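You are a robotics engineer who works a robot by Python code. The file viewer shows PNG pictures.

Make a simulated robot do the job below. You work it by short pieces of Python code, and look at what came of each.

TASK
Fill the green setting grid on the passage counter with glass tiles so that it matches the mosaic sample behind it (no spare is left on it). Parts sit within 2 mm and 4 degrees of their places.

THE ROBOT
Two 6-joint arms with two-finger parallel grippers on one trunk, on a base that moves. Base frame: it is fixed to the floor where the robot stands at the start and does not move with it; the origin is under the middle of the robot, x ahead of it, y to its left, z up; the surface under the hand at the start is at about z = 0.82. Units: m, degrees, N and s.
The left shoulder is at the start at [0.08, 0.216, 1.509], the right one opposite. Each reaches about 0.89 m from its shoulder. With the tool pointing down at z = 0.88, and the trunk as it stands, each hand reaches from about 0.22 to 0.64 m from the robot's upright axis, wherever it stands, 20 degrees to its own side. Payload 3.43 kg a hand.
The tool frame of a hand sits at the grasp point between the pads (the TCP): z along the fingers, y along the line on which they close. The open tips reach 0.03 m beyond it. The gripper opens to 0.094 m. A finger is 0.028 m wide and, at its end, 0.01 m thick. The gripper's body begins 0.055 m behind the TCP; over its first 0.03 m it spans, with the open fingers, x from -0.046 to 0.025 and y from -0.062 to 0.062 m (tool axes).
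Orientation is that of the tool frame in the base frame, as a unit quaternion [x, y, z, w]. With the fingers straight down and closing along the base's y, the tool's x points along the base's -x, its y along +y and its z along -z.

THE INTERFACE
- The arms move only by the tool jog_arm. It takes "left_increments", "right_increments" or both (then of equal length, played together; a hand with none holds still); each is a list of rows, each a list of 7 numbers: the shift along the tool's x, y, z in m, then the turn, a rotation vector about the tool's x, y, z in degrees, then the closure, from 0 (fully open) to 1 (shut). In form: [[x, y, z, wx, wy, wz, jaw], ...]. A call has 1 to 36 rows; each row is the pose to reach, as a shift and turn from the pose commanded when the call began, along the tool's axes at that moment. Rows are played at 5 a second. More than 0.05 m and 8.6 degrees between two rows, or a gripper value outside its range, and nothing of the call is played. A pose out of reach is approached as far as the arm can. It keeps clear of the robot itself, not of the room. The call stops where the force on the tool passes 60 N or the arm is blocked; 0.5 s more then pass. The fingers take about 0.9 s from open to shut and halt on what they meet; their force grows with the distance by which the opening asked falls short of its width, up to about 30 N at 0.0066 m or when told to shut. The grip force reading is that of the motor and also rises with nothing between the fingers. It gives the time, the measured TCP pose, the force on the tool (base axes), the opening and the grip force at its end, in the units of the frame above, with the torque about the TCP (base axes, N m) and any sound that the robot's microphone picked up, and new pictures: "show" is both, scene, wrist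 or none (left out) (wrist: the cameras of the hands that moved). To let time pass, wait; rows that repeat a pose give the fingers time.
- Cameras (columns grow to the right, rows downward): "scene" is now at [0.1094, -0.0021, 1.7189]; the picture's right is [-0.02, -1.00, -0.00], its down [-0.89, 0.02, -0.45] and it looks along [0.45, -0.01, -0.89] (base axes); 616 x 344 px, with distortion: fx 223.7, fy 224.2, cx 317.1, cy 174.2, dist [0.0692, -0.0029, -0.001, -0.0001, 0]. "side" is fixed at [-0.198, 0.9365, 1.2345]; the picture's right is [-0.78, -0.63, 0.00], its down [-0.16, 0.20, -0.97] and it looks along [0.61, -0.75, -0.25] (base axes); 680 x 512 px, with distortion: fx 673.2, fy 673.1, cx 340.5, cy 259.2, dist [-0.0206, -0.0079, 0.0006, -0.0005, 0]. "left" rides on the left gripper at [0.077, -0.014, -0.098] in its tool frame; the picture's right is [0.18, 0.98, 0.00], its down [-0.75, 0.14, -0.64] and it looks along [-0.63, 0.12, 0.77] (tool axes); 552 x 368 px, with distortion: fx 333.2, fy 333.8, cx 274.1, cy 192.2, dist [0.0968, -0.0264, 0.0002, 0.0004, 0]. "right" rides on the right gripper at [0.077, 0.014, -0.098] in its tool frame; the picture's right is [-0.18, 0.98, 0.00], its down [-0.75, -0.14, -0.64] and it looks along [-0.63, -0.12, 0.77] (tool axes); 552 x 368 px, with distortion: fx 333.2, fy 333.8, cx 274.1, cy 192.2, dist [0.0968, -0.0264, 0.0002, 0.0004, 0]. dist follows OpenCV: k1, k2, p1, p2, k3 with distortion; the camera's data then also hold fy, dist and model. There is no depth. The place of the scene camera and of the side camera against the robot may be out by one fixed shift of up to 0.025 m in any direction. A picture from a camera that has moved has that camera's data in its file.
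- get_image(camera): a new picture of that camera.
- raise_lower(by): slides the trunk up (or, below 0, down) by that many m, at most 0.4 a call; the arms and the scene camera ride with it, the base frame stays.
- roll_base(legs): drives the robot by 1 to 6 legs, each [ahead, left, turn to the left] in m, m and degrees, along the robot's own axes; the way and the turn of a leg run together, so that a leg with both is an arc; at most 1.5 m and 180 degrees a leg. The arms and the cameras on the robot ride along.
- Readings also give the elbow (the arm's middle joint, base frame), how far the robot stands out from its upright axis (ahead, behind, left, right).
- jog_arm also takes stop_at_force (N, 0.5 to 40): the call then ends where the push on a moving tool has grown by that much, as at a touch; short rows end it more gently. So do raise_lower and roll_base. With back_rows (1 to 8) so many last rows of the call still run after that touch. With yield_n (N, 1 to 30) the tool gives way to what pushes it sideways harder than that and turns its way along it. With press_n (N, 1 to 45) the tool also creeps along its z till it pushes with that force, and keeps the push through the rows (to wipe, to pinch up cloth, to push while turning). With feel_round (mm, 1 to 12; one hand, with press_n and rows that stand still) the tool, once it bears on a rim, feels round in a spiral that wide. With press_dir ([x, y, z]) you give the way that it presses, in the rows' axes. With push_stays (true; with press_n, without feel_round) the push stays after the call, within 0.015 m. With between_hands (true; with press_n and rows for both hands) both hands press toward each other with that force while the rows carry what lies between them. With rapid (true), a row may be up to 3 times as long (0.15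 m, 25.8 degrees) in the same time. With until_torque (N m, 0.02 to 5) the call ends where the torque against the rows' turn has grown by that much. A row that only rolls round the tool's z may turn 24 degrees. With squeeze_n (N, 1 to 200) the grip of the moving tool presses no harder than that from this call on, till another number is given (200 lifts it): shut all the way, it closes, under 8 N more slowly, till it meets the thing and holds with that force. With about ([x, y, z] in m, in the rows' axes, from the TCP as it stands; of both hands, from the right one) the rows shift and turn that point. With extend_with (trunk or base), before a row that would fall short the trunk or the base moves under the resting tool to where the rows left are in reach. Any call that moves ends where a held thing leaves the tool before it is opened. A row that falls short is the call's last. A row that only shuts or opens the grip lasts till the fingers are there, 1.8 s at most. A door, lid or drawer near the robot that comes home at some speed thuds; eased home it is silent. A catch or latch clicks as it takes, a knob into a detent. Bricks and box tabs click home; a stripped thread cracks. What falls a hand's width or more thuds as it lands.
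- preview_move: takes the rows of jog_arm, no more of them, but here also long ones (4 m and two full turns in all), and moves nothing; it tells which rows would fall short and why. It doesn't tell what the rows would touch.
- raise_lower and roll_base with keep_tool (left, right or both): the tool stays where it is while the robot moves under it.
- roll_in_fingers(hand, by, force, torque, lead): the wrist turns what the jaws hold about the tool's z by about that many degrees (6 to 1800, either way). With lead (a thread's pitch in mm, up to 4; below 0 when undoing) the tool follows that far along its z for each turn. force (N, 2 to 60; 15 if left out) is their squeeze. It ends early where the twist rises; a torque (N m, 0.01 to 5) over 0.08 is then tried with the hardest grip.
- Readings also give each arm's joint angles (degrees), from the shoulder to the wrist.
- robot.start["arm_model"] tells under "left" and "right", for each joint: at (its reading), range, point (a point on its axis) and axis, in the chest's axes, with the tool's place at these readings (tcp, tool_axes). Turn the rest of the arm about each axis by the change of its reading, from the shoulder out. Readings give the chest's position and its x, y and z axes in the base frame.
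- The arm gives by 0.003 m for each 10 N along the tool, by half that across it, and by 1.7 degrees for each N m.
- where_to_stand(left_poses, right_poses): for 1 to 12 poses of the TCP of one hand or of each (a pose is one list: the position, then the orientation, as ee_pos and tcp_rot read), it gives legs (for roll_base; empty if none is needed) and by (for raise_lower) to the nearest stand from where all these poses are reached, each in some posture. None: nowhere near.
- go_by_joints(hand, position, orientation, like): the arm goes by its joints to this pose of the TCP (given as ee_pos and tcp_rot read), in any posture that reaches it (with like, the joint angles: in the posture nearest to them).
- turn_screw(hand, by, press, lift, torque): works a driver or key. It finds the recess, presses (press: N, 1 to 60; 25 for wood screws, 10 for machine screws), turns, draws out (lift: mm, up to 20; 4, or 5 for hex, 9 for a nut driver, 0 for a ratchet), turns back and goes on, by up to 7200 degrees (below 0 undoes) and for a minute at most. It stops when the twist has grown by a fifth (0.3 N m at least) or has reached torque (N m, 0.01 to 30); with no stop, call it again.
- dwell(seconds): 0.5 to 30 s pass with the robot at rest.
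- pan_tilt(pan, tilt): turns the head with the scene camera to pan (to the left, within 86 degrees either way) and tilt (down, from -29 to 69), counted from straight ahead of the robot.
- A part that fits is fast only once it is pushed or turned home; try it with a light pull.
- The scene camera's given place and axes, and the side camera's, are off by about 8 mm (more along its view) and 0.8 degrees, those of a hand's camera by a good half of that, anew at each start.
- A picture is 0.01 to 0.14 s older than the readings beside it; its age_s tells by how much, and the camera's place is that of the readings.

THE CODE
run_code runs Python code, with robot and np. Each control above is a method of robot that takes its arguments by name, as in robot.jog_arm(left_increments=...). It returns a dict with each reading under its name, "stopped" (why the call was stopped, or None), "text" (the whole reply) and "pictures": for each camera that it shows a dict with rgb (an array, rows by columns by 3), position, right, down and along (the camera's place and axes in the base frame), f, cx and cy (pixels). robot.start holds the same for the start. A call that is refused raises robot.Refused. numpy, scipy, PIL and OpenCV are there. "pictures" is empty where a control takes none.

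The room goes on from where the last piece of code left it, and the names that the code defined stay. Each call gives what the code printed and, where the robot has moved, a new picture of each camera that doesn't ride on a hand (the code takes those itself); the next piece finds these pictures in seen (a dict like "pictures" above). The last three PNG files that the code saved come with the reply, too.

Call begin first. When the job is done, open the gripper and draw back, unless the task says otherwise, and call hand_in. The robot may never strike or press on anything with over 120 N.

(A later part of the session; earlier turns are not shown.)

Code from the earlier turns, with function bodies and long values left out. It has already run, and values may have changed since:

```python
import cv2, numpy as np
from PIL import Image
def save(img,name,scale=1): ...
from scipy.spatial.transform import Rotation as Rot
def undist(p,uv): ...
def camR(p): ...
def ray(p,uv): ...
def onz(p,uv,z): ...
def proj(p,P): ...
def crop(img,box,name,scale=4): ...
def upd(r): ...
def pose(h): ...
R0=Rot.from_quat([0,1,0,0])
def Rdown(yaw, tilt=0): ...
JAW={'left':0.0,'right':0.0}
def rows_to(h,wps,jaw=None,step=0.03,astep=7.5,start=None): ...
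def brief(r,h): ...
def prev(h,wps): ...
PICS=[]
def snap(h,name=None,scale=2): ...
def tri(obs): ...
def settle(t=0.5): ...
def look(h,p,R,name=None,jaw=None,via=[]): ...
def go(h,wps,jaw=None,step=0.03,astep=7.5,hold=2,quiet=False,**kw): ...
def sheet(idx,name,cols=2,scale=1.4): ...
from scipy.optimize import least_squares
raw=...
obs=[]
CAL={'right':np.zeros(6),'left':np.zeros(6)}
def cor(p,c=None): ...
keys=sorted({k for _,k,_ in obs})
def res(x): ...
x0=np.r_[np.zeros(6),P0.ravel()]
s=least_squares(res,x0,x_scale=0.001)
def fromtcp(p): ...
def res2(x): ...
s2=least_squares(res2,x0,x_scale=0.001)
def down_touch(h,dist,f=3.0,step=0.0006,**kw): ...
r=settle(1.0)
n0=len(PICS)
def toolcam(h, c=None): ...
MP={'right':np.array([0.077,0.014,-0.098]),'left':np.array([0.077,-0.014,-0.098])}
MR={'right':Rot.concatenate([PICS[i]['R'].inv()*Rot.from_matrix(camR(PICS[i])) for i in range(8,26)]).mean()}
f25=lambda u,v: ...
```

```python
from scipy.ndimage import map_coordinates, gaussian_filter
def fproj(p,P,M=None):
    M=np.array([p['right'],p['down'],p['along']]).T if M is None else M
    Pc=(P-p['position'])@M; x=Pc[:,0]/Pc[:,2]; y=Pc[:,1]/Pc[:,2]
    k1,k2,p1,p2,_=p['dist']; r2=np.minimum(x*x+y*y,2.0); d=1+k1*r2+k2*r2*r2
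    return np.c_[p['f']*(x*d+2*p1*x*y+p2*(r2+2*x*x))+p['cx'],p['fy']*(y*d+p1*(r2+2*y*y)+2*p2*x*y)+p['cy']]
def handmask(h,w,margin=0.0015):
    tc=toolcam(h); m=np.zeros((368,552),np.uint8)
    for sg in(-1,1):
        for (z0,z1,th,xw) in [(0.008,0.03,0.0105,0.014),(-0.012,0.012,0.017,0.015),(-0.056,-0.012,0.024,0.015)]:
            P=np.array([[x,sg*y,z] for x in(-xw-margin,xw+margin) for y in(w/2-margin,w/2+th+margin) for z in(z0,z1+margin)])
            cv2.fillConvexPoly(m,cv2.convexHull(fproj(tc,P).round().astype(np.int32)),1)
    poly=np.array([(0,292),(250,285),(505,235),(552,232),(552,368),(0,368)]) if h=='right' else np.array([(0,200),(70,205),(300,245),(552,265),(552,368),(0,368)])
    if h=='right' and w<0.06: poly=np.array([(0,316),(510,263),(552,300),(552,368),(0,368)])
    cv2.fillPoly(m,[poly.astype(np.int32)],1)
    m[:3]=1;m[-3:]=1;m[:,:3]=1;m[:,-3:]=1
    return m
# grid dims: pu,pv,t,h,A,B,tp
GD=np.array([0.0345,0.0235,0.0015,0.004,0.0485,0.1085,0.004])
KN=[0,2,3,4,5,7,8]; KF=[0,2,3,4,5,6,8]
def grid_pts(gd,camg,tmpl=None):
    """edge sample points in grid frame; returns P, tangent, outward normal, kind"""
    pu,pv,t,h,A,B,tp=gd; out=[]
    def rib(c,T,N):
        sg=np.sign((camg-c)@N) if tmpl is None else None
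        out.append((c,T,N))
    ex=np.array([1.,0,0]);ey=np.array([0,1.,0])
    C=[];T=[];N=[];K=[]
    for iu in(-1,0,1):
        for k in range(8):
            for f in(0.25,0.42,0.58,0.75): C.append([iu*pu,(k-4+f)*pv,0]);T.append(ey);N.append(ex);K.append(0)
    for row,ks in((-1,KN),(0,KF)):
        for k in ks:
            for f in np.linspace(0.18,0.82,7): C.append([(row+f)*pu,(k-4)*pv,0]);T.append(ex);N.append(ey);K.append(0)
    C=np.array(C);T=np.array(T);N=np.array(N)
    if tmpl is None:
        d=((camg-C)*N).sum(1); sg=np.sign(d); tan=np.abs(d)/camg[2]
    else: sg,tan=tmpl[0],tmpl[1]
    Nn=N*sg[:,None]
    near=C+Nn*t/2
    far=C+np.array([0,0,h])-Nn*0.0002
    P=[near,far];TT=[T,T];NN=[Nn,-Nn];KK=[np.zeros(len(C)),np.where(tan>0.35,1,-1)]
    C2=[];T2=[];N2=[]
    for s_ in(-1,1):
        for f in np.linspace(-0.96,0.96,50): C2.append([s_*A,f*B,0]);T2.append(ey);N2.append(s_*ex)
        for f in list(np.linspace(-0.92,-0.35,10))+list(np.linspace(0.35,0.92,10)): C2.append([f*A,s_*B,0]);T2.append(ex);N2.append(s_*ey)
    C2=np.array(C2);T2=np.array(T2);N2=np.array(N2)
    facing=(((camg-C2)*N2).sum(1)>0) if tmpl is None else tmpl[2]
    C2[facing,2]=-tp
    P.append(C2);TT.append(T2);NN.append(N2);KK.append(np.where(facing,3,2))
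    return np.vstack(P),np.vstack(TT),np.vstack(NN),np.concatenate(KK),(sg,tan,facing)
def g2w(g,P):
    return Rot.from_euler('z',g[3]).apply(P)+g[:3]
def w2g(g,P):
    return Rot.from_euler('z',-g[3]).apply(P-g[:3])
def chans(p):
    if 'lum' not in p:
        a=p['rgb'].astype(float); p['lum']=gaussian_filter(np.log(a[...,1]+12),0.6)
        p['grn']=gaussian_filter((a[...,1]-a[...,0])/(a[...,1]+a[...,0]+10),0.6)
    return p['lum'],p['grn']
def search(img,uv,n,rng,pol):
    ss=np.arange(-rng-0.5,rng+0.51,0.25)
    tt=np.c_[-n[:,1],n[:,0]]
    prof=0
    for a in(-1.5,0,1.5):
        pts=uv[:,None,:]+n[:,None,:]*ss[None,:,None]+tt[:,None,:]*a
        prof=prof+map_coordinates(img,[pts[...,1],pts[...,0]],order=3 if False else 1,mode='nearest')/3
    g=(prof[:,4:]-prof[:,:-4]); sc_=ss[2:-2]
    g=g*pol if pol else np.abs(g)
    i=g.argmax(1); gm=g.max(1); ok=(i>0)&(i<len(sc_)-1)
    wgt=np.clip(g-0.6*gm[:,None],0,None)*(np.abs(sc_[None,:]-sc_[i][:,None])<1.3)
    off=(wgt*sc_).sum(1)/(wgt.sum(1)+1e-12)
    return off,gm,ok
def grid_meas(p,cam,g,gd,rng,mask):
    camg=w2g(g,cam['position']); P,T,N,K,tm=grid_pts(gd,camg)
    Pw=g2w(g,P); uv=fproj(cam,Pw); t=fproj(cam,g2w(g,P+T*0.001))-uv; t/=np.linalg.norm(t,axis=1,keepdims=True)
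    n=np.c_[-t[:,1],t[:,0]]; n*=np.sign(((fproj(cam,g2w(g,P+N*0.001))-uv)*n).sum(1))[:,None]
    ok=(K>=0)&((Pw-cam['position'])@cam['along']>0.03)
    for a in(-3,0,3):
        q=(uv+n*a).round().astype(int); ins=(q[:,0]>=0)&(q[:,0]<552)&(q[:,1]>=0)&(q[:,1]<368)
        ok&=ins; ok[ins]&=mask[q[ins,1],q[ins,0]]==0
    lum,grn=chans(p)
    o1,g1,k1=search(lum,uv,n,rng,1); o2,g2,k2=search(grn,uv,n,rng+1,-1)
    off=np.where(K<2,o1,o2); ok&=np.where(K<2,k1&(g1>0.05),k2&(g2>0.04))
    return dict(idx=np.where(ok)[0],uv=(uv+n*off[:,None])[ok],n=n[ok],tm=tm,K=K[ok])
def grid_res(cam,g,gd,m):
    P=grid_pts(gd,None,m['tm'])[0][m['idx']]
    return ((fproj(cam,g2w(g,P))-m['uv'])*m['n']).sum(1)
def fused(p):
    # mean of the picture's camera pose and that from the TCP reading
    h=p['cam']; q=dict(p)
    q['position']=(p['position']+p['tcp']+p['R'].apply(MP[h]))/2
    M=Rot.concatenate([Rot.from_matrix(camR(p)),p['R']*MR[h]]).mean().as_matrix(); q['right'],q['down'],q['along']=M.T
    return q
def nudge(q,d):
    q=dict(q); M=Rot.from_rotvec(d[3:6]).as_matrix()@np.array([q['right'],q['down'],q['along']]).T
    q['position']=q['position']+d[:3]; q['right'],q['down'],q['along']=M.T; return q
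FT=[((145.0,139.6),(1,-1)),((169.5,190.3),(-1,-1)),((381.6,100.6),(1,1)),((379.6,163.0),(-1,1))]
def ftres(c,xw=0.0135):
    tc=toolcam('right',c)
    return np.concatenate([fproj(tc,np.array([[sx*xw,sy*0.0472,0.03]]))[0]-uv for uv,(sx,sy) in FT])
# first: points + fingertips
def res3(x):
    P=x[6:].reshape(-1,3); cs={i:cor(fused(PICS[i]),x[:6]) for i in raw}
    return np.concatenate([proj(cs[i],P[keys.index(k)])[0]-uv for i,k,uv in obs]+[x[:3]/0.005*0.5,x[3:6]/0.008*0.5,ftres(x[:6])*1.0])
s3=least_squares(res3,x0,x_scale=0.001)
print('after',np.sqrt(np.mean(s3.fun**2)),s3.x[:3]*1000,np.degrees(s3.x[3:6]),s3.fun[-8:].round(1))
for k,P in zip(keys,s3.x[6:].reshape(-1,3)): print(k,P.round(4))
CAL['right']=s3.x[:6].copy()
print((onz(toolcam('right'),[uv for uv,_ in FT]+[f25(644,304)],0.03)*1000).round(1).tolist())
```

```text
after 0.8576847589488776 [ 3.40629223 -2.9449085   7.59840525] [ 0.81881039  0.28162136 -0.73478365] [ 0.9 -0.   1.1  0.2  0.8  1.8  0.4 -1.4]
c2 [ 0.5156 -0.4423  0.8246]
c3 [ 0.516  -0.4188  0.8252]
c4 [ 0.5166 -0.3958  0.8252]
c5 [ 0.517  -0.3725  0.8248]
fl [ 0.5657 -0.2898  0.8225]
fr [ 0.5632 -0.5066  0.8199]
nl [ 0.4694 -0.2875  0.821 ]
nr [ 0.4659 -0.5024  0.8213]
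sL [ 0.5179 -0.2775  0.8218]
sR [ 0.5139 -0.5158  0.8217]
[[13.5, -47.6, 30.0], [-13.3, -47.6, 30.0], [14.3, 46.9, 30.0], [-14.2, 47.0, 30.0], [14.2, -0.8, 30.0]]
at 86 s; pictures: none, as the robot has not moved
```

```python
from scipy.sparse import lil_matrix
import time
IDX=list(range(8,24)); IDX.remove(19)
WID={i:0.094 for i in range(8,17)}; WID.update({17:0.038,18:0.038,20:0,21:0,22:0,23:0})
masks={i:handmask('right',WID[i],0.003) for i in IDX}
FU={i:fused(PICS[i]) for i in IDX}
G=np.array([0.5162,-0.396,0.8235,-0.02])
x=np.r_[CAL['right'],G,GD,np.zeros(6*len(IDX))]
def unpack(x): return x[:6],x[6:10],x[10:17],x[17:].reshape(-1,6)
t0=time.time()
for rng in(4,2.5,1.5,1.5):
    c,g,gd,ds=unpack(x)
    ME={i:grid_meas(PICS[i],cor(nudge(FU[i],d),c),g,gd,rng,masks[i]) for i,d in zip(IDX,ds)}
    def resb(x):
        c,g,gd,ds=unpack(x)
        out=[grid_res(cor(nudge(FU[i],d),c),g,gd,ME[i])/1.0 for i,d in zip(IDX,ds)]
        return np.concatenate(out+[(ds/np.r_[[0.0005]*3,[0.002]*3]).ravel(),c[:3]/0.004,c[3:]/0.008,ftres(c)/0.7])
    n=len(resb(x)); J=lil_matrix((n,len(x)),dtype=int); J[:,:17]=1; o=0
    for j,i in enumerate(IDX):
        m=len(ME[i]['idx']); J[o:o+m,17+6*j:23+6*j]=1; o+=m
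    for j in range(6*len(IDX)): J[o+j,17+j]=1
    for it in range(3):
        from scipy.optimize._numdiff import approx_derivative
        f=resb(x); Jm=approx_derivative(resb,x,method='2-point',abs_step=1e-6,f0=f,sparsity=J).toarray()
        w=np.ones(n); w[:o]=1/np.sqrt(1+(f[:o]/0.5)**2)
        x=x-np.linalg.lstsq(Jm*w[:,None],f*w,rcond=None)[0]
    f=resb(x); c,g,gd,ds=unpack(x)
    print(rng,o,np.median(np.abs(f[:o])).round(3),(c[:3]*1000).round(2),np.degrees(c[3:]).round(2),g.round(4),(gd*1000).round(2),f[-8:].round(1),round(time.time()-t0))
print(np.c_[ds[:,:3]*1000,np.degrees(ds[:,3:])].round(2))
def draw(p,uvs,name,scale=3,box=None,cols=[(255,0,0),(255,255,0),(0,255,255)]):
    im=cv2.resize(p['rgb'],None,fx=scale,fy=scale,interpolation=cv2.INTER_CUBIC)
    for uv,col in zip(uvs,cols):
        for q in uv:
            if np.all(np.abs(q)<2000): cv2.circle(im,(int(round((q[0]+.5)*scale-.5)),int(round((q[1]+.5)*scale-.5))),1,col,-1)
    if box: im=im[box[1]*scale:box[3]*scale,box[0]*scale:box[2]*scale]
    Image.fromarray(im).save(name)
for i,nm in((18,'a.png'),(17,'b.png')):
    cam=cor(nudge(FU[i],ds[IDX.index(i)]),c)
    draw(PICS[i],[fproj(cam,g2w(g,grid_pts(gd,None,ME[i]['tm'])[0][ME[i]['idx']]))],nm)
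```

```text
4 3539 0.174 [ 3.37 -3.79  7.38] [ 0.47  0.32 -0.42] [ 0.5164 -0.3957  0.8237 -0.0223] [ 36.48  23.12   1.27   3.54  48.87 106.77   4.  ] [ 0.7  1.   1.5  0.8  0.2  2.   0.  -2.9] 4
2.5 3883 0.143 [ 3.6  -3.76  7.4 ] [ 0.49  0.24 -0.44] [ 0.5164 -0.3959  0.8238 -0.0223] [ 37.05  23.1    1.72   3.21  48.83 106.62   4.7 ] [ 0.6  1.   1.4  0.8  0.   2.  -0.1 -2.9] 7
1.5 3821 0.141 [ 3.67 -3.72  7.42] [ 0.5   0.22 -0.44] [ 0.5164 -0.396   0.8238 -0.0223] [ 37.08  23.08   1.82   3.12  48.83 106.62   4.9 ] [ 0.6  1.   1.4  0.8 -0.1  2.  -0.1 -2.8] 10
1.5 3821 0.14 [ 3.71 -3.71  7.44] [ 0.5   0.21 -0.44] [ 0.5164 -0.396   0.8238 -0.0224] [ 37.08  23.08   1.84   3.09  48.82 106.63   4.95] [ 0.5  1.   1.3  0.8 -0.1  2.  -0.1 -2.8] 12
[[-0.22 -0.42  0.03  0.    0.01 -0.09]
 [-0.1  -0.4   0.37 -0.05 -0.07 -0.08]
 [ 0.4   0.55 -0.84  0.    0.01 -0.04]
 [ 0.65  0.39 -0.41 -0.04 -0.17 -0.  ]
 [ 0.03 -0.17 -0.01 -0.08 -0.02  0.03]
 [ 0.33  0.43  0.06  0.01 -0.08  0.04]
 [-0.01 -0.2  -0.29 -0.06 -0.    0.02]
 [-0.31 -0.19 -0.12 -0.03  0.04  0.01]
 [-0.03  0.15  0.4   0.04  0.04  0.01]
 [ 0.42  0.24  0.38  0.12 -0.04 -0.01]
 [-0.32 -0.02  0.1   0.05  0.03  0.02]
 [-0.93 -0.52  0.47 -0.03  0.08 -0.09]
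 [-0.4  -0.15 -0.08 -0.07  0.05 -0.02]
 [ 0.39  0.38  0.05  0.02 -0.08  0.02]
 [ 0.1  -0.07 -0.12 -0.01 -0.03  0.03]]
at 86 s; pictures: a.png, b.png
```

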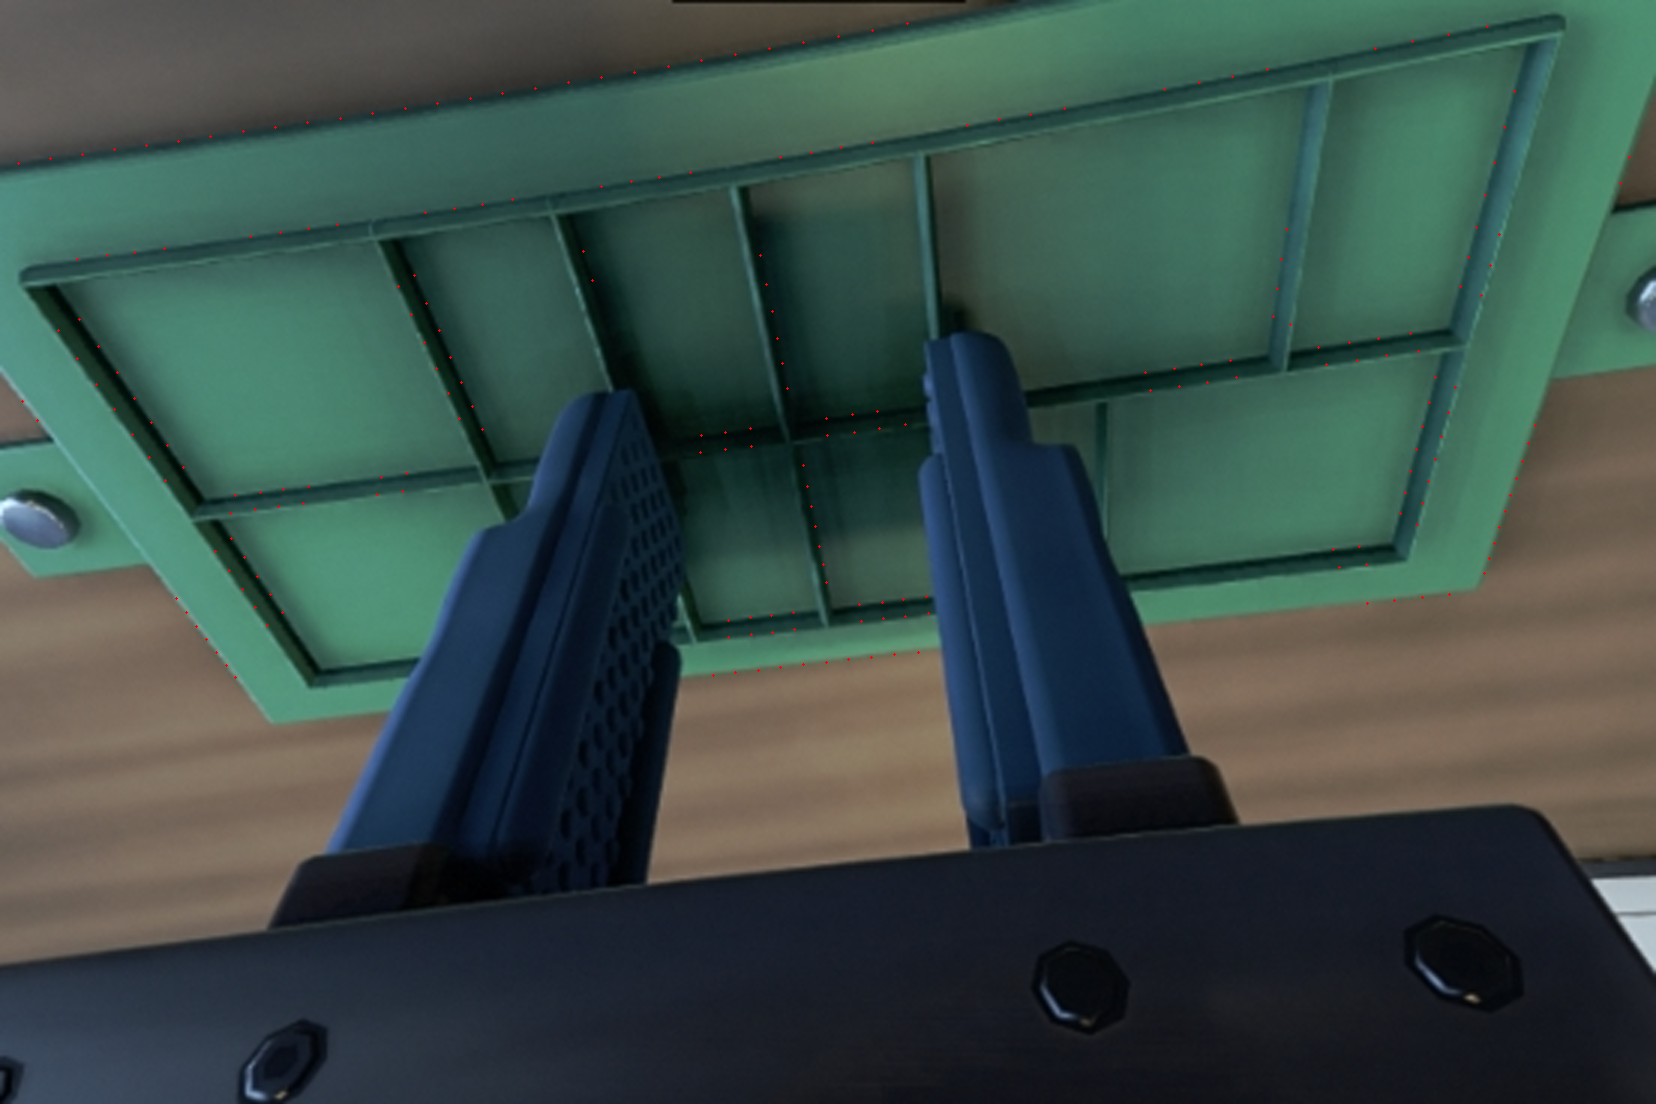

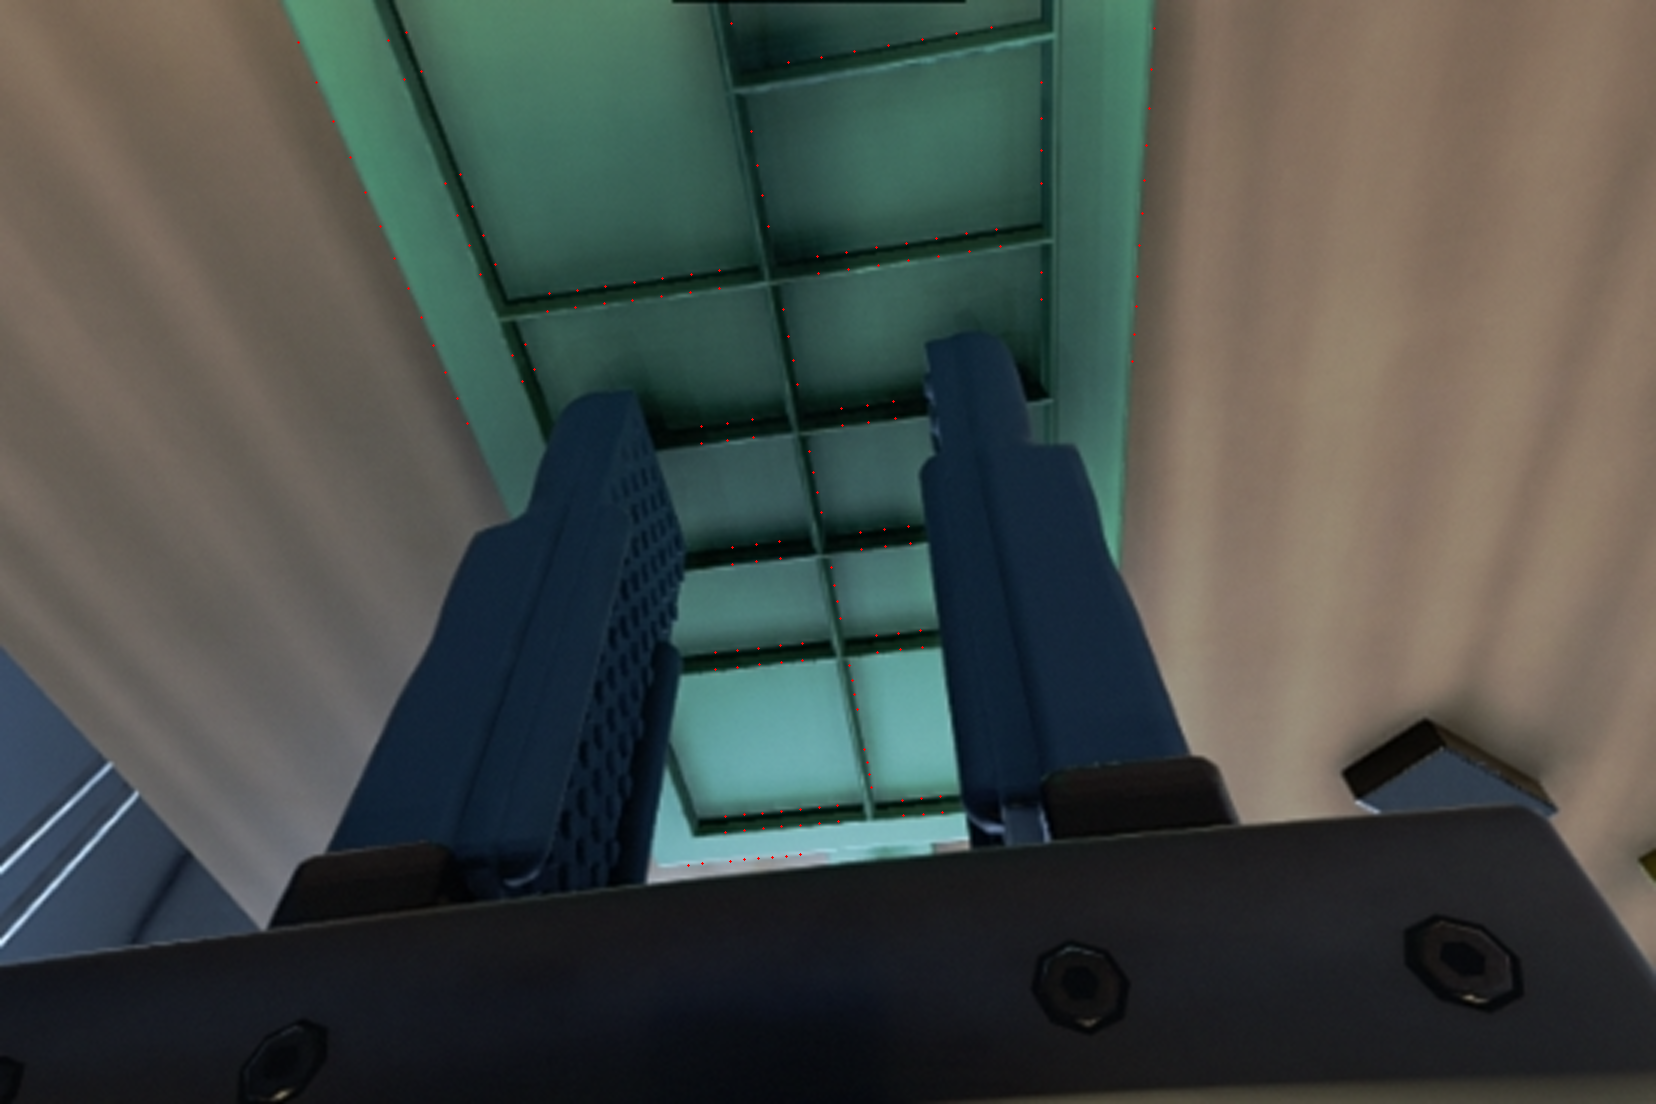

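```python
c,g,gd,ds=unpack(x)
CAL['right']=c.copy(); G=g.copy(); GD=gd.copy()
# shift heights by 1.1 mm to agree with the touches
CAL['right'][:3]+=MR['right'].inv().apply([0,0,-0.0011]); G[2]+=0.0011
ZC=0.820
def cam_of(p): return cor(fused(p))
def tile_pts(dim,camt,tmpl=None,nn=14):
    a,b,th=dim; P=[];T=[];N=[];K=[];fac=[]
    for j,(n,t,hn,ht) in enumerate([((1,0,0),(0,1,0),a/2,b/2),((-1,0,0),(0,1,0),a/2,b/2),((0,1,0),(1,0,0),b/2,a/2),((0,-1,0),(1,0,0),b/2,a/2)]):
        n=np.array(n,float);t=np.array(t,float)
        f_=((camt-n*hn)@n)/camt[2] if tmpl is None else tmpl[j]; fac.append(f_)
        for f in np.linspace(-0.82,0.82,nn):
            c=n*hn+t*ht*f
            if f_>0:
                P.append(c);T.append(t);N.append(n);K.append(1)      # bottom edge
                P.append(c+[0,0,th]-n*0.0002);T.append(t);N.append(n);K.append(2 if f_>0.3 else -1)   # inner top edge
            else:
                P.append(c+[0,0,th]-n*0.0002);T.append(t);N.append(n);K.append(0)
                P.append(c);T.append(t);N.append(n);K.append(-1)
    return np.array(P),np.array(T),np.array(N),np.array(K),fac
def csearch(p,uv,n,rng):
    if 'lg' not in p: p['lg']=[gaussian_filter(np.log(p['rgb'][...,k].astype(float)+25),0.6) for k in range(3)]
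    ss=np.arange(-rng-0.5,rng+0.51,0.25); tt=np.c_[-n[:,1],n[:,0]]; g2=0
    for img in p['lg']:
        prof=0
        for a in(-1.5,0,1.5):
            pts=uv[:,None,:]+n[:,None,:]*ss[None,:,None]+tt[:,None,:]*a
            prof=prof+map_coordinates(img,[pts[...,1],pts[...,0]],order=1,mode='nearest')/3
        g2=g2+(prof[:,4:]-prof[:,:-4])**2
    g=np.sqrt(g2); sc_=ss[2:-2]
    i=g.argmax(1); gm=g.max(1); ok=(i>0)&(i<len(sc_)-1)
    wgt=np.clip(g-0.6*gm[:,None],0,None)*(np.abs(sc_[None,:]-sc_[i][:,None])<1.3)
    return (wgt*sc_).sum(1)/(wgt.sum(1)+1e-12),gm,ok
def tile_meas(p,cam,tp,dim,rng,mask,kinds=(0,1,2)):
    P,T,N,K,fac=tile_pts(dim,w2g(tp,cam['position']))
    uv=fproj(cam,g2w(tp,P)); t=fproj(cam,g2w(tp,P+T*0.001))-uv; t/=np.linalg.norm(t,axis=1,keepdims=True); n=np.c_[-t[:,1],t[:,0]]
    ok=np.isin(K,kinds)
    for a in(-2,0,2):
        q=(uv+n*a).round().astype(int); ins=(q[:,0]>=0)&(q[:,0]<552)&(q[:,1]>=0)&(q[:,1]<368)
        ok&=ins; ok[ins]&=mask[q[ins,1],q[ins,0]]==0
    off,gm,k=csearch(p,uv,n,rng); ok&=k&(gm>0.05)
    return dict(idx=np.where(ok)[0],uv=(uv+n*off[:,None])[ok],n=n[ok],tm=fac,K=K[ok])
def tile_res(cam,tp,dim,m):
    P=tile_pts(dim,None,m['tm'])[0][m['idx']]
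    return ((fproj(cam,g2w(tp,P))-m['uv'])*m['n']).sum(1)
def rect_from(cam,uvs,z):
    P=onz(cam,uvs,z); c=P.mean(0); e1=(P[1]-P[0]+P[2]-P[3])/2; e2=(P[3]-P[0]+P[2]-P[1])/2
    return c,np.linalg.norm(e1),np.linalg.norm(e2),np.arctan2(e1[1],e1[0])
for i,uvs in((25,[(560,263),(565,411),(661,414),(664,268)]),(25,[(637,546),(777,538),(779,596),(644,603)]),(24,[(648,312),(579,413),(646,449),(719,352)]),(24,[(559,537),(669,576),(642,618),(535,584)])):
    p=PICS[i];cam=cam_of(p); mk=handmask('right',0.094)
    c_,a,b,yw=rect_from(cam,[f25(*q) for q in uvs],ZC+0.007)
    v=np.array([c_[0],c_[1],yw,a,b,0.007])
    for rng in(3,2,1.5):
        m=tile_meas(p,cam,np.r_[v[:2],ZC,v[2]],v[3:],rng,mk)
        so=least_squares(lambda v:tile_res(cam,np.r_[v[:2],ZC,v[2]],v[3:],m),v,x_scale=[1e-3,1e-3,0.05,1e-3,1e-3,1e-3],loss='cauchy',f_scale=0.4); v=so.x
    print(i,v[:2].round(4),np.degrees(v[2]).round(1),(v[3:]*1000).round(2),len(m['idx']),np.median(np.abs(so.fun)).round(2))
```

```text
25 [ 0.6285 -0.502 ] -42.1 [33.24 19.39  7.85] 68 0.12
25 [ 0.6908 -0.5288] 54.6 [34.52 20.62  6.63] 70 0.07
24 [ 0.6281 -0.5019] -42.7 [33.15 18.33  7.72] 70 0.07
24 [ 0.6906 -0.5279] 54.4 [33.02 20.56  6.57] 70 0.04
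at 86 s; pictures: none, as the robot has not moved
```

```python
sd2=seen['side']; sc2=seen['scene']
print('rod foot',tri([(sc2,(297,281)),(sd2,(515,508))]).round(3))
o=sd2['position']
for uv in [(515,508),(600,255),(670,45)]:
    d=ray(sd2,uv)[0]; print(uv,[(o+d*(yy-o[1])/d[1]).round(3).tolist() for yy in(-0.35,-0.30)])
go('right',[([0.63,-0.52,0.99],Rdown(0))])
look('right',[0.67,-0.62,0.99],Rdown(0),'a.png')
look('right',[0.68,-0.76,1.0],Rdown(0),'b.png')
crop(sc2['rgb'],(240,255,390,344),'c.png',7)
```

```text
rod foot [ 0.342 -0.336  0.31 ]
(515, 508) [[0.33, -0.35, 0.302], [0.309, -0.3, 0.338]]
(600, 255) [[0.199, -0.35, 0.917], [0.183, -0.3, 0.929]]
(670, 45) [[0.115, -0.35, 1.301], [0.103, -0.3, 1.299]]
right t 87.4 pos [ 0.6312 -0.5204  0.9904] ypr [0.   0.23 0.  ] F [0.0, 0.1, 0.9] w 0.0937 g 0.0 q [-17.8, 14.6, 0.0, 87.1, 0.0, -101.7, 18.4] stopped None
right t 89.3 pos [ 0.6706 -0.621   0.9898] ypr [0.   0.11 0.  ] F [-0.1, -0.1, -0.6] w 0.0937 g 0.1 q [-4.5, 17.7, 0.0, 82.6, 0.0, -100.3, 5.1] stopped None
pic 26
right t 91.7 pos [ 0.6791 -0.7592  0.9983] ypr [ 0.   -0.57  0.  ] F [0.8, -0.1, -1.1] w 0.0937 g 0.0 q [12.3, 20.4, 0.0, 80.1, 0.2, -100.1, -11.7] stopped None
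pic 27
at 92 s; pictures: scene, side, a.png, b.png, c.png
```

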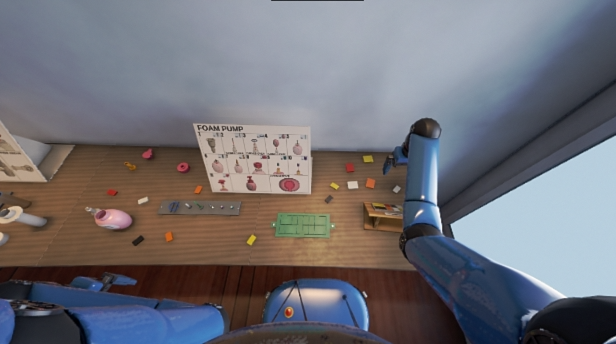

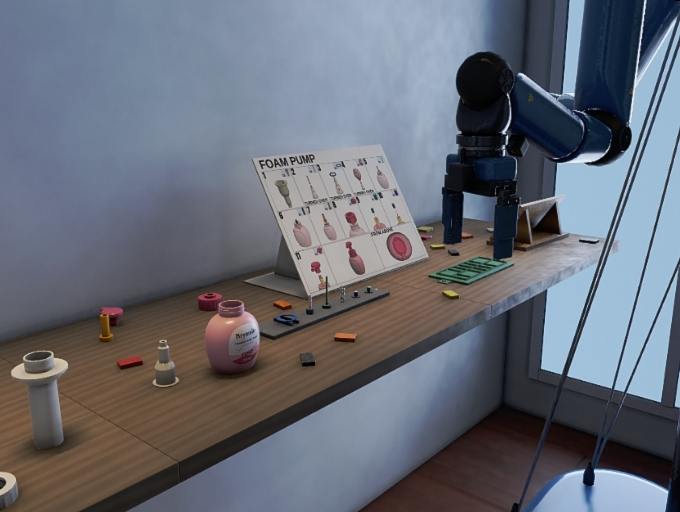

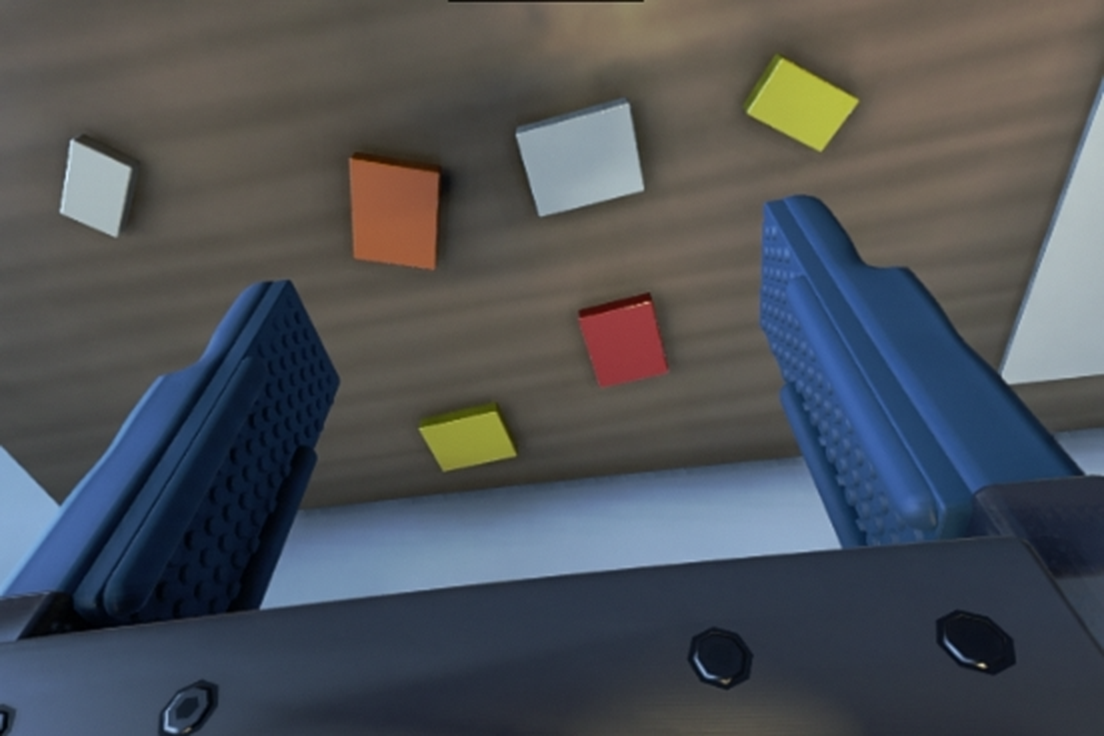

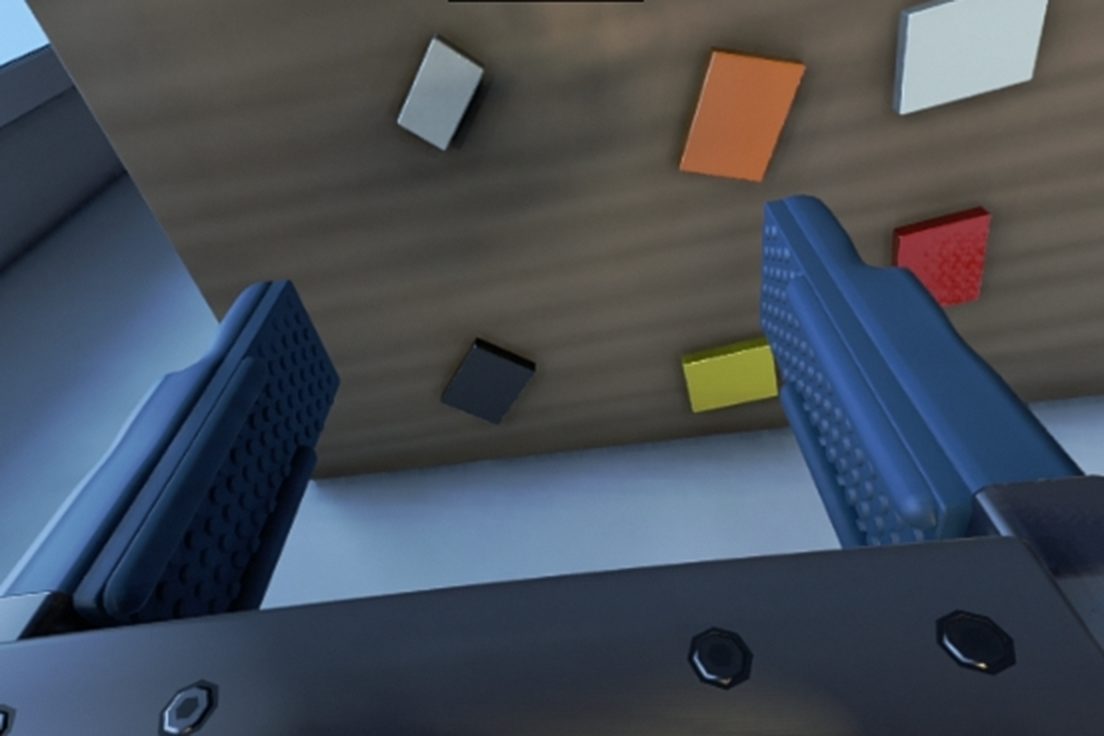

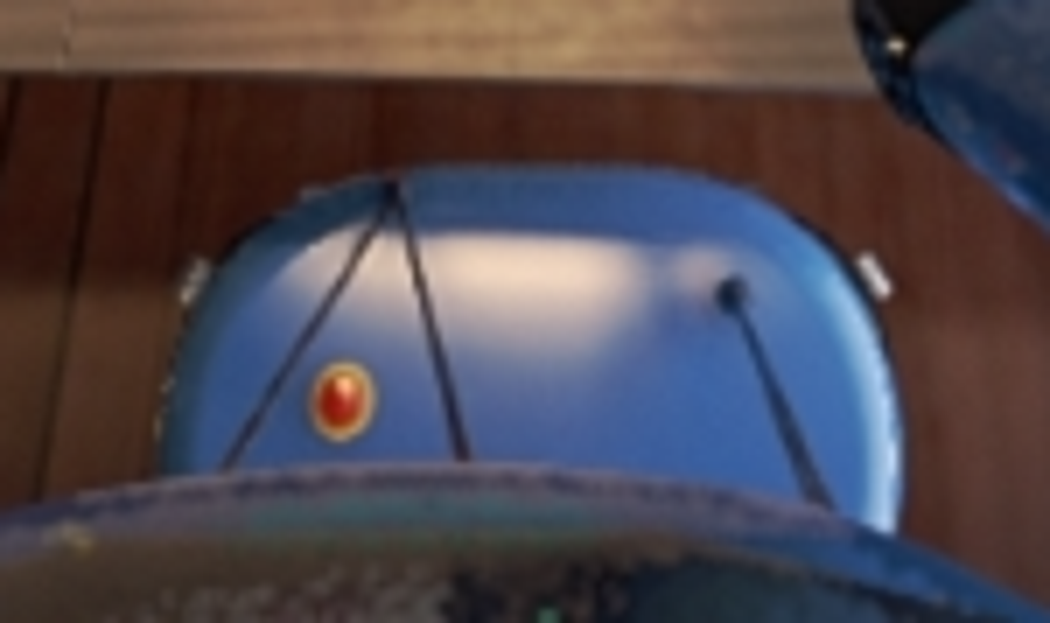

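```python
f2=lambda u,v:((u+.5)/2-.5,(v+.5)/2-.5)
SM=np.array([0.0337,0.0197,0.007]); BG=np.array([0.0337,0.0428,0.007])
TILES={}
def add_tile(name,i,uvs,big):
    p=PICS[i];cam=cam_of(p); mk=handmask(p['cam'],0.094)
    c_,a,b,yw=rect_from(cam,[f2(*q) for q in uvs],ZC+0.007)
    if (a>b)==big: a,b,yw=b,a,yw+np.pi/2
    v=np.array([c_[0],c_[1],yw,a,b,0.007])
    for rng in(2.5,1.5,1.5):
        m=tile_meas(p,cam,np.r_[v[:2],ZC,v[2]],v[3:],rng,mk)
        so=least_squares(lambda v:np.r_[tile_res(cam,np.r_[v[:2],ZC,v[2]],v[3:],m),(v[5]-0.007)/0.0003],v,x_scale=[1e-3,1e-3,0.05,1e-3,1e-3,1e-3],loss='cauchy',f_scale=0.4); v=so.x
    v[2]=(v[2]+np.pi/2)%np.pi-np.pi/2
    print(name,v[:2].round(4),np.degrees(v[2]).round(1),(v[3:]*1000).round(2),len(m['idx']),np.median(np.abs(so.fun)).round(2))
    TILES[name]=dict(tp=np.r_[v[:2],ZC,v[2]],dim=BG if big else SM)
add_tile('whiteS1',27,[(436,37),(484,69),(444,151),(397,123)],False)
add_tile('orangeB',27,[(711,52),(805,65),(761,181),(680,170)],True)
add_tile('blackB_far',27,[(474,345),(535,373),(498,424),(441,400)],True)
add_tile('whiteB',26,[(516,134),(629,104),(644,190),(539,217)],True)
add_tile('redB',26,[(579,317),(652,300),(668,373),(600,388)],True)
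add_tile('yellowB',26,[(418,427),(497,411),(517,456),(444,472)],True)
add_tile('yellowS1',26,[(781,59),(859,101),(821,151),(746,111)],False)
TILES['blackS1']=dict(tp=np.array([0.6283,-0.502,ZC,np.radians(-42.4)]),dim=SM)
def fit_grid(p,w,mask=None,rngs=(3,1.5,1.5),verbose=True):
    h=p['cam']; mk=handmask(h,w,0.003) if mask is None else mask
    fu=fused(p); d=np.zeros(6)
    for rng in rngs:
        m=grid_meas(p,cor(nudge(fu,d)),G,GD,rng,mk)
        n=len(m['idx'])
        fn=lambda d:np.r_[grid_res(cor(nudge(fu,d)),G,GD,m),d[:3]/0.001,d[3:]/0.002]
        for it in range(3):
            f=fn(d); Jm=approx_derivative(fn,d,method='2-point',abs_step=1e-6,f0=f)
            wt=np.ones(len(f)); wt[:n]=1/np.sqrt(1+(f[:n]/0.5)**2)
            d=d-np.linalg.lstsq(Jm*wt[:,None],f*wt,rcond=None)[0]
    f=fn(d); q=nudge(fu,d); M=Rot.from_matrix(camR(q))*MR[h].inv(); tcp=q['position']-M.apply(MP[h])
    if verbose: print(' grid fit n',n,'med',np.median(np.abs(f[:n])).round(2),'d',(d[:3]*1000).round(2),np.degrees(d[3:]).round(2),'tcp',(tcp*1000).round(2),(M*R0.inv()).as_euler('ZYX',degrees=True).round(2))
    return cor(q),tcp,M,m
def step(h,dw,dyaw=0.0,jaw=None,n=1,hold=2,**kw):
    p,R=pose(h); j=JAW[h] if jaw is None else jaw; JAW[h]=j
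    dt=R.inv().apply(dw); rv=R.inv().apply([0,0,dyaw])
    rows=[[float(a) for a in list(dt*i/n)+list(rv*i/n)+[j]] for i in range(1,n+1)]; rows+=[rows[-1]]*hold
    return upd(robot.jog_arm(**{h+'_increments':rows},**kw))
go('right',[([0.60,-0.55,1.0],Rdown(-30)),([0.535,-0.40,0.96],Rdown(-90)),([0.535,-0.40,0.868],Rdown(-90))],jaw=0.6)
settle(); prevt=fit_grid(snap('right'),0.038)[1]
for dw,dy in [((0.0005,0,0),0),((0,0.0005,0),0),((-0.0005,-0.0005,0),0),((0,0,-0.004),0),((0,0,0.0005),0),((0,0,0),1.0),((0,0,0),-0.5),((0.001,0,-0.002),0)]:
    step('right',np.array(dw),dy); settle(); t_=fit_grid(snap('right'),0.038)[1]; print('asked',np.array(dw)*1000,dy,'got',((t_-prevt)*1000).round(2)); prevt=t_
```

```text
whiteS1 [ 0.5907 -0.7216] -41.5 [260.15  20.81   7.  ] 22 0.03
orangeB [ 0.7048 -0.6869] 71.0 [32.59 41.34  7.  ] 56 0.06
blackB_far [ 0.8149 -0.8128] 50.4 [33.96 42.41  6.76] 70 0.07
whiteB [ 0.6954 -0.609 ] 4.6 [34.42 43.64  6.21] 70 0.05
redB [ 0.785 -0.602] -83.5 [33.98 43.32  6.03] 70 0.06
yellowB [ 0.8331 -0.6897] 6.5 [34.44 43.45  6.1 ] 71 0.05
yellowS1 [ 0.6906 -0.5282] 54.5 [34.68 19.63  5.78] 69 0.04
right t 96.3 pos [ 0.5328 -0.3996  0.8691] ypr [-90.33   0.24  -0.41] F [0.4, 0.2, -0.1] w 0.0372 g 0.1 q [-38.0, 11.9, 0.0, 68.9, 0.4, -81.0, 128.6] stopped None
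pic 28
 grid fit n 180 med 0.15 d [ 0.96 -0.5   0.2 ] [0.   0.   0.04] tcp [ 534.11 -400.2   868.82] [-90.24   0.26  -0.41]
pic 29
 grid fit n 179 med 0.15 d [ 0.99 -0.49  0.17] [0.01 0.   0.04] tcp [ 534.09 -400.23  868.88] [-90.24   0.26  -0.4 ]
asked [0.5 0.  0. ] 0 got [-0.02 -0.03  0.06]
pic 30
 grid fit n 181 med 0.17 d [ 0.52 -0.22 -0.51] [0.04 0.01 0.03] tcp [ 534.19 -399.59  868.99] [-90.24   0.24  -0.42]
asked [0.  0.5 0. ] 0 got [0.1  0.64 0.11]
pic 31
 grid fit n 180 med 0.16 d [ 0.52 -0.18 -0.49] [0.04 0.01 0.03] tcp [ 534.21 -399.56  869.01] [-90.23   0.24  -0.42]
asked [-0.5 -0.5  0. ] 0 got [0.02 0.04 0.02]
pic 32
 grid fit n 175 med 0.16 d [ 0.04 -0.77  0.11] [0.04 0.04 0.02] tcp [ 533.66 -400.25  865.35] [-90.24   0.21  -0.46]
asked [ 0.  0. -4.] 0 got [-0.55 -0.69 -3.66]
pic 33
 grid fit n 177 med 0.18 d [-0.13 -0.72 -0.25] [0.01 0.03 0.04] tcp [ 533.77 -400.18  866.15] [-90.26   0.28  -0.47]
asked [0.  0.  0.5] 0 got [0.11 0.07 0.81]
pic 34
 grid fit n 174 med 0.15 d [-0.2  -0.43 -0.46] [ 0.03  0.02 -0.03] tcp [ 533.97 -399.97  866.35] [-89.21   0.23  -0.48]
asked [0 0 0] 1.0 got [0.2 0.2 0.2]
pic 35
 grid fit n 174 med 0.17 d [ 0.03 -0.39 -0.58] [ 0.04  0.02 -0.02] tcp [ 534.15 -399.81  866.59] [-89.71   0.22  -0.44]
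asked [0 0 0] -0.5 got [0.18 0.17 0.24]
pic 36
 grid fit n 171 med 0.16 d [ 0.65 -0.16 -0.11] [ 0.05  0.01 -0.01] tcp [ 535.27 -399.67  864.41] [-89.7    0.18  -0.39]
asked [ 1.  0. -2.] 0 got [ 1.12  0.14 -2.18]
at 107 s; pictures: scene, side
```

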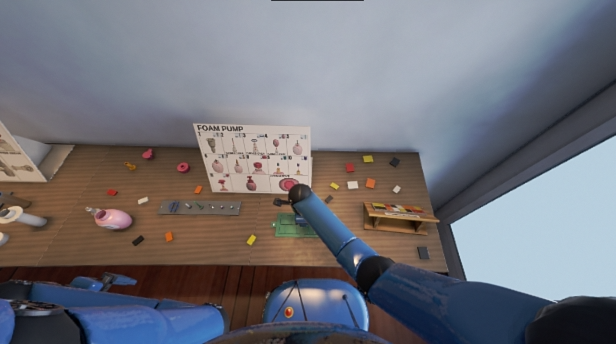

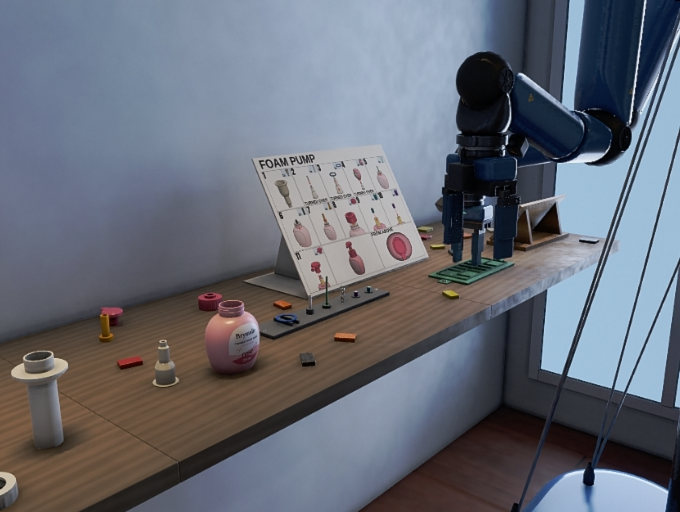

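```python
TILES['whiteS1']['tp']=None
cam=cam_of(PICS[27]); c_,a,b,yw=rect_from(cam,[f2(*q) for q in [(436,37),(484,69),(444,151),(397,123)]],ZC+0.007); print(c_,a,b,np.degrees(yw))
TILES['whiteS1']['tp']=np.r_[c_[:2],ZC,(yw+np.pi)%np.pi-np.pi/2]
SM[:]=[0.034,0.020,0.0065]; BG[:]=[0.034,0.043,0.0065]
def jaw_for(w): return float(np.clip(1-w/0.094,0,1))
def fit_tile(p,cam,tp,dim,w,rngs=(4,2,1.5),mask=None,name=None,kinds=(0,1,2),verbose=True):
    mk=handmask(p['cam'],w,0.001) if mask is None else mask
    v=np.array([tp[0],tp[1],tp[3]]); v0=v.copy()
    for rng in rngs:
        m=tile_meas(p,cam,np.r_[v[:2],tp[2],v[2]],dim,rng,mk,kinds)
        so=least_squares(lambda v:np.r_[tile_res(cam,np.r_[v[:2],tp[2],v[2]],dim,m),(v-v0)/[0.01,0.01,0.3]],v,x_scale=[1e-3,1e-3,0.05],loss='cauchy',f_scale=0.7); v=so.x
    out=np.r_[v[:2],tp[2],v[2]]
    if verbose: print(' tile fit n',len(m['idx']),'med',np.median(np.abs(so.fun)).round(2),'pose',out[:3].round(4),np.degrees(out[3]).round(2),'moved',((v-v0)[:2]*1000).round(2),np.degrees((v-v0)[2]).round(2))
    if name:
        P,T,N,K,_=tile_pts(dim,w2g(out,cam['position'])); uv=fproj(cam,g2w(out,P[K>=0])); c=uv.mean(0).astype(int)
        box=(max(0,c[0]-110),max(0,c[1]-80),min(552,c[0]+110),min(368,c[1]+80))
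        draw(p,[uv],name,5,box)
    return out,m
def tcp_of(p):
    q=fused(p); h=p['cam']; M=Rot.from_matrix(camR(q))*MR[h].inv(); return q['position']-M.apply(MP[h]),M
def yaw_of(R): return (R*R0.inv()).as_euler('ZYX',degrees=True)[0]
def wrap(a,per=360): return (a+per/2)%per-per/2
def rel_go(h,cur,tgt,jaw=None,stepl=0.02,hold=2,**kw):
    """move from an estimated current pose to a target pose"""
    if jaw is not None: JAW[h]=jaw
    rows=rows_to(h,tgt,step=stepl,start=cur); rows+=[rows[-1]]*hold
    r=upd(robot.jog_arm(**{h+'_increments':rows},**kw))
    if 'out of reach' in r['text']: raise RuntimeError([l for l in r['text'].split('\n') if 'reach' in l])
    return r
def hover(h,name,psi,axis,via=[],z=0.885,extra=0.016):
    T=TILES[name]; w=T['dim'][axis]+extra; T['psi']=psi;T['axis']=axis;T['w']=w
    th=np.degrees(T['tp'][3])+(90 if axis==0 else 0); psi=psi+wrap(th-psi,180)
    go(h,via+[([T['tp'][0],T['tp'][1],z],Rdown(psi))],jaw=jaw_for(w+0.02),quiet=True); settle()
    p=snap(h); T['tp'],m=fit_tile(p,cam_of(p),T['tp'],T['dim'],w+0.02,rngs=(6,3,1.5))
    assert len(m['idx'])>35
    psi=psi+wrap(np.degrees(T['tp'][3])+(90 if axis==0 else 0)-psi,180)
    rel_go(h,tcp_of(p),[(np.r_[T['tp'][:2],0.864],Rdown(psi))],jaw=jaw_for(w)); r=settle(); brief(r,h)
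    p=snap(h); T['tp'],m=fit_tile(p,cam_of(p),T['tp'],T['dim'],w,name='a.png')
    T['psi']=psi+wrap(np.degrees(T['tp'][3])+(90 if axis==0 else 0)-psi,180); T['pic']=p
    t,M=tcp_of(p); print(' offset mm',((T['tp'][:2]-t[:2])*1000).round(2),'dyaw',round(wrap(T['psi']-yaw_of(M)),2))
go('right',[([0.535,-0.40,0.92],Rdown(-90))],quiet=True)
hover('right','blackS1',47,0,via=[([0.58,-0.47,0.92],Rdown(20))])
```

```text
[ 0.67537296 -0.79615344  0.827     ] 0.01925726381067561 0.03420025118308187 47.9752372338341
pic 37
 tile fit n 65 med 0.32 pose [ 0.628  -0.5027  0.82  ] -42.71 moved [-0.26 -0.72] -0.31
right t 114.1 pos [ 0.6273 -0.4994  0.8641] ypr [47.29  0.21  0.09] F [-0.6, 0.0, 0.4] w 0.05 g 0.0 q [-20.5, 18.1, 0.0, 59.1, -0.1, -77.3, -26.4] stopped None
pic 38
 tile fit n 65 med 0.55 pose [ 0.6295 -0.5019  0.82  ] -43.44 moved [1.47 0.83] -0.73
 offset mm [ 2.   -1.64] dyaw -0.76
at 114 s; pictures: scene, side, a.png
```

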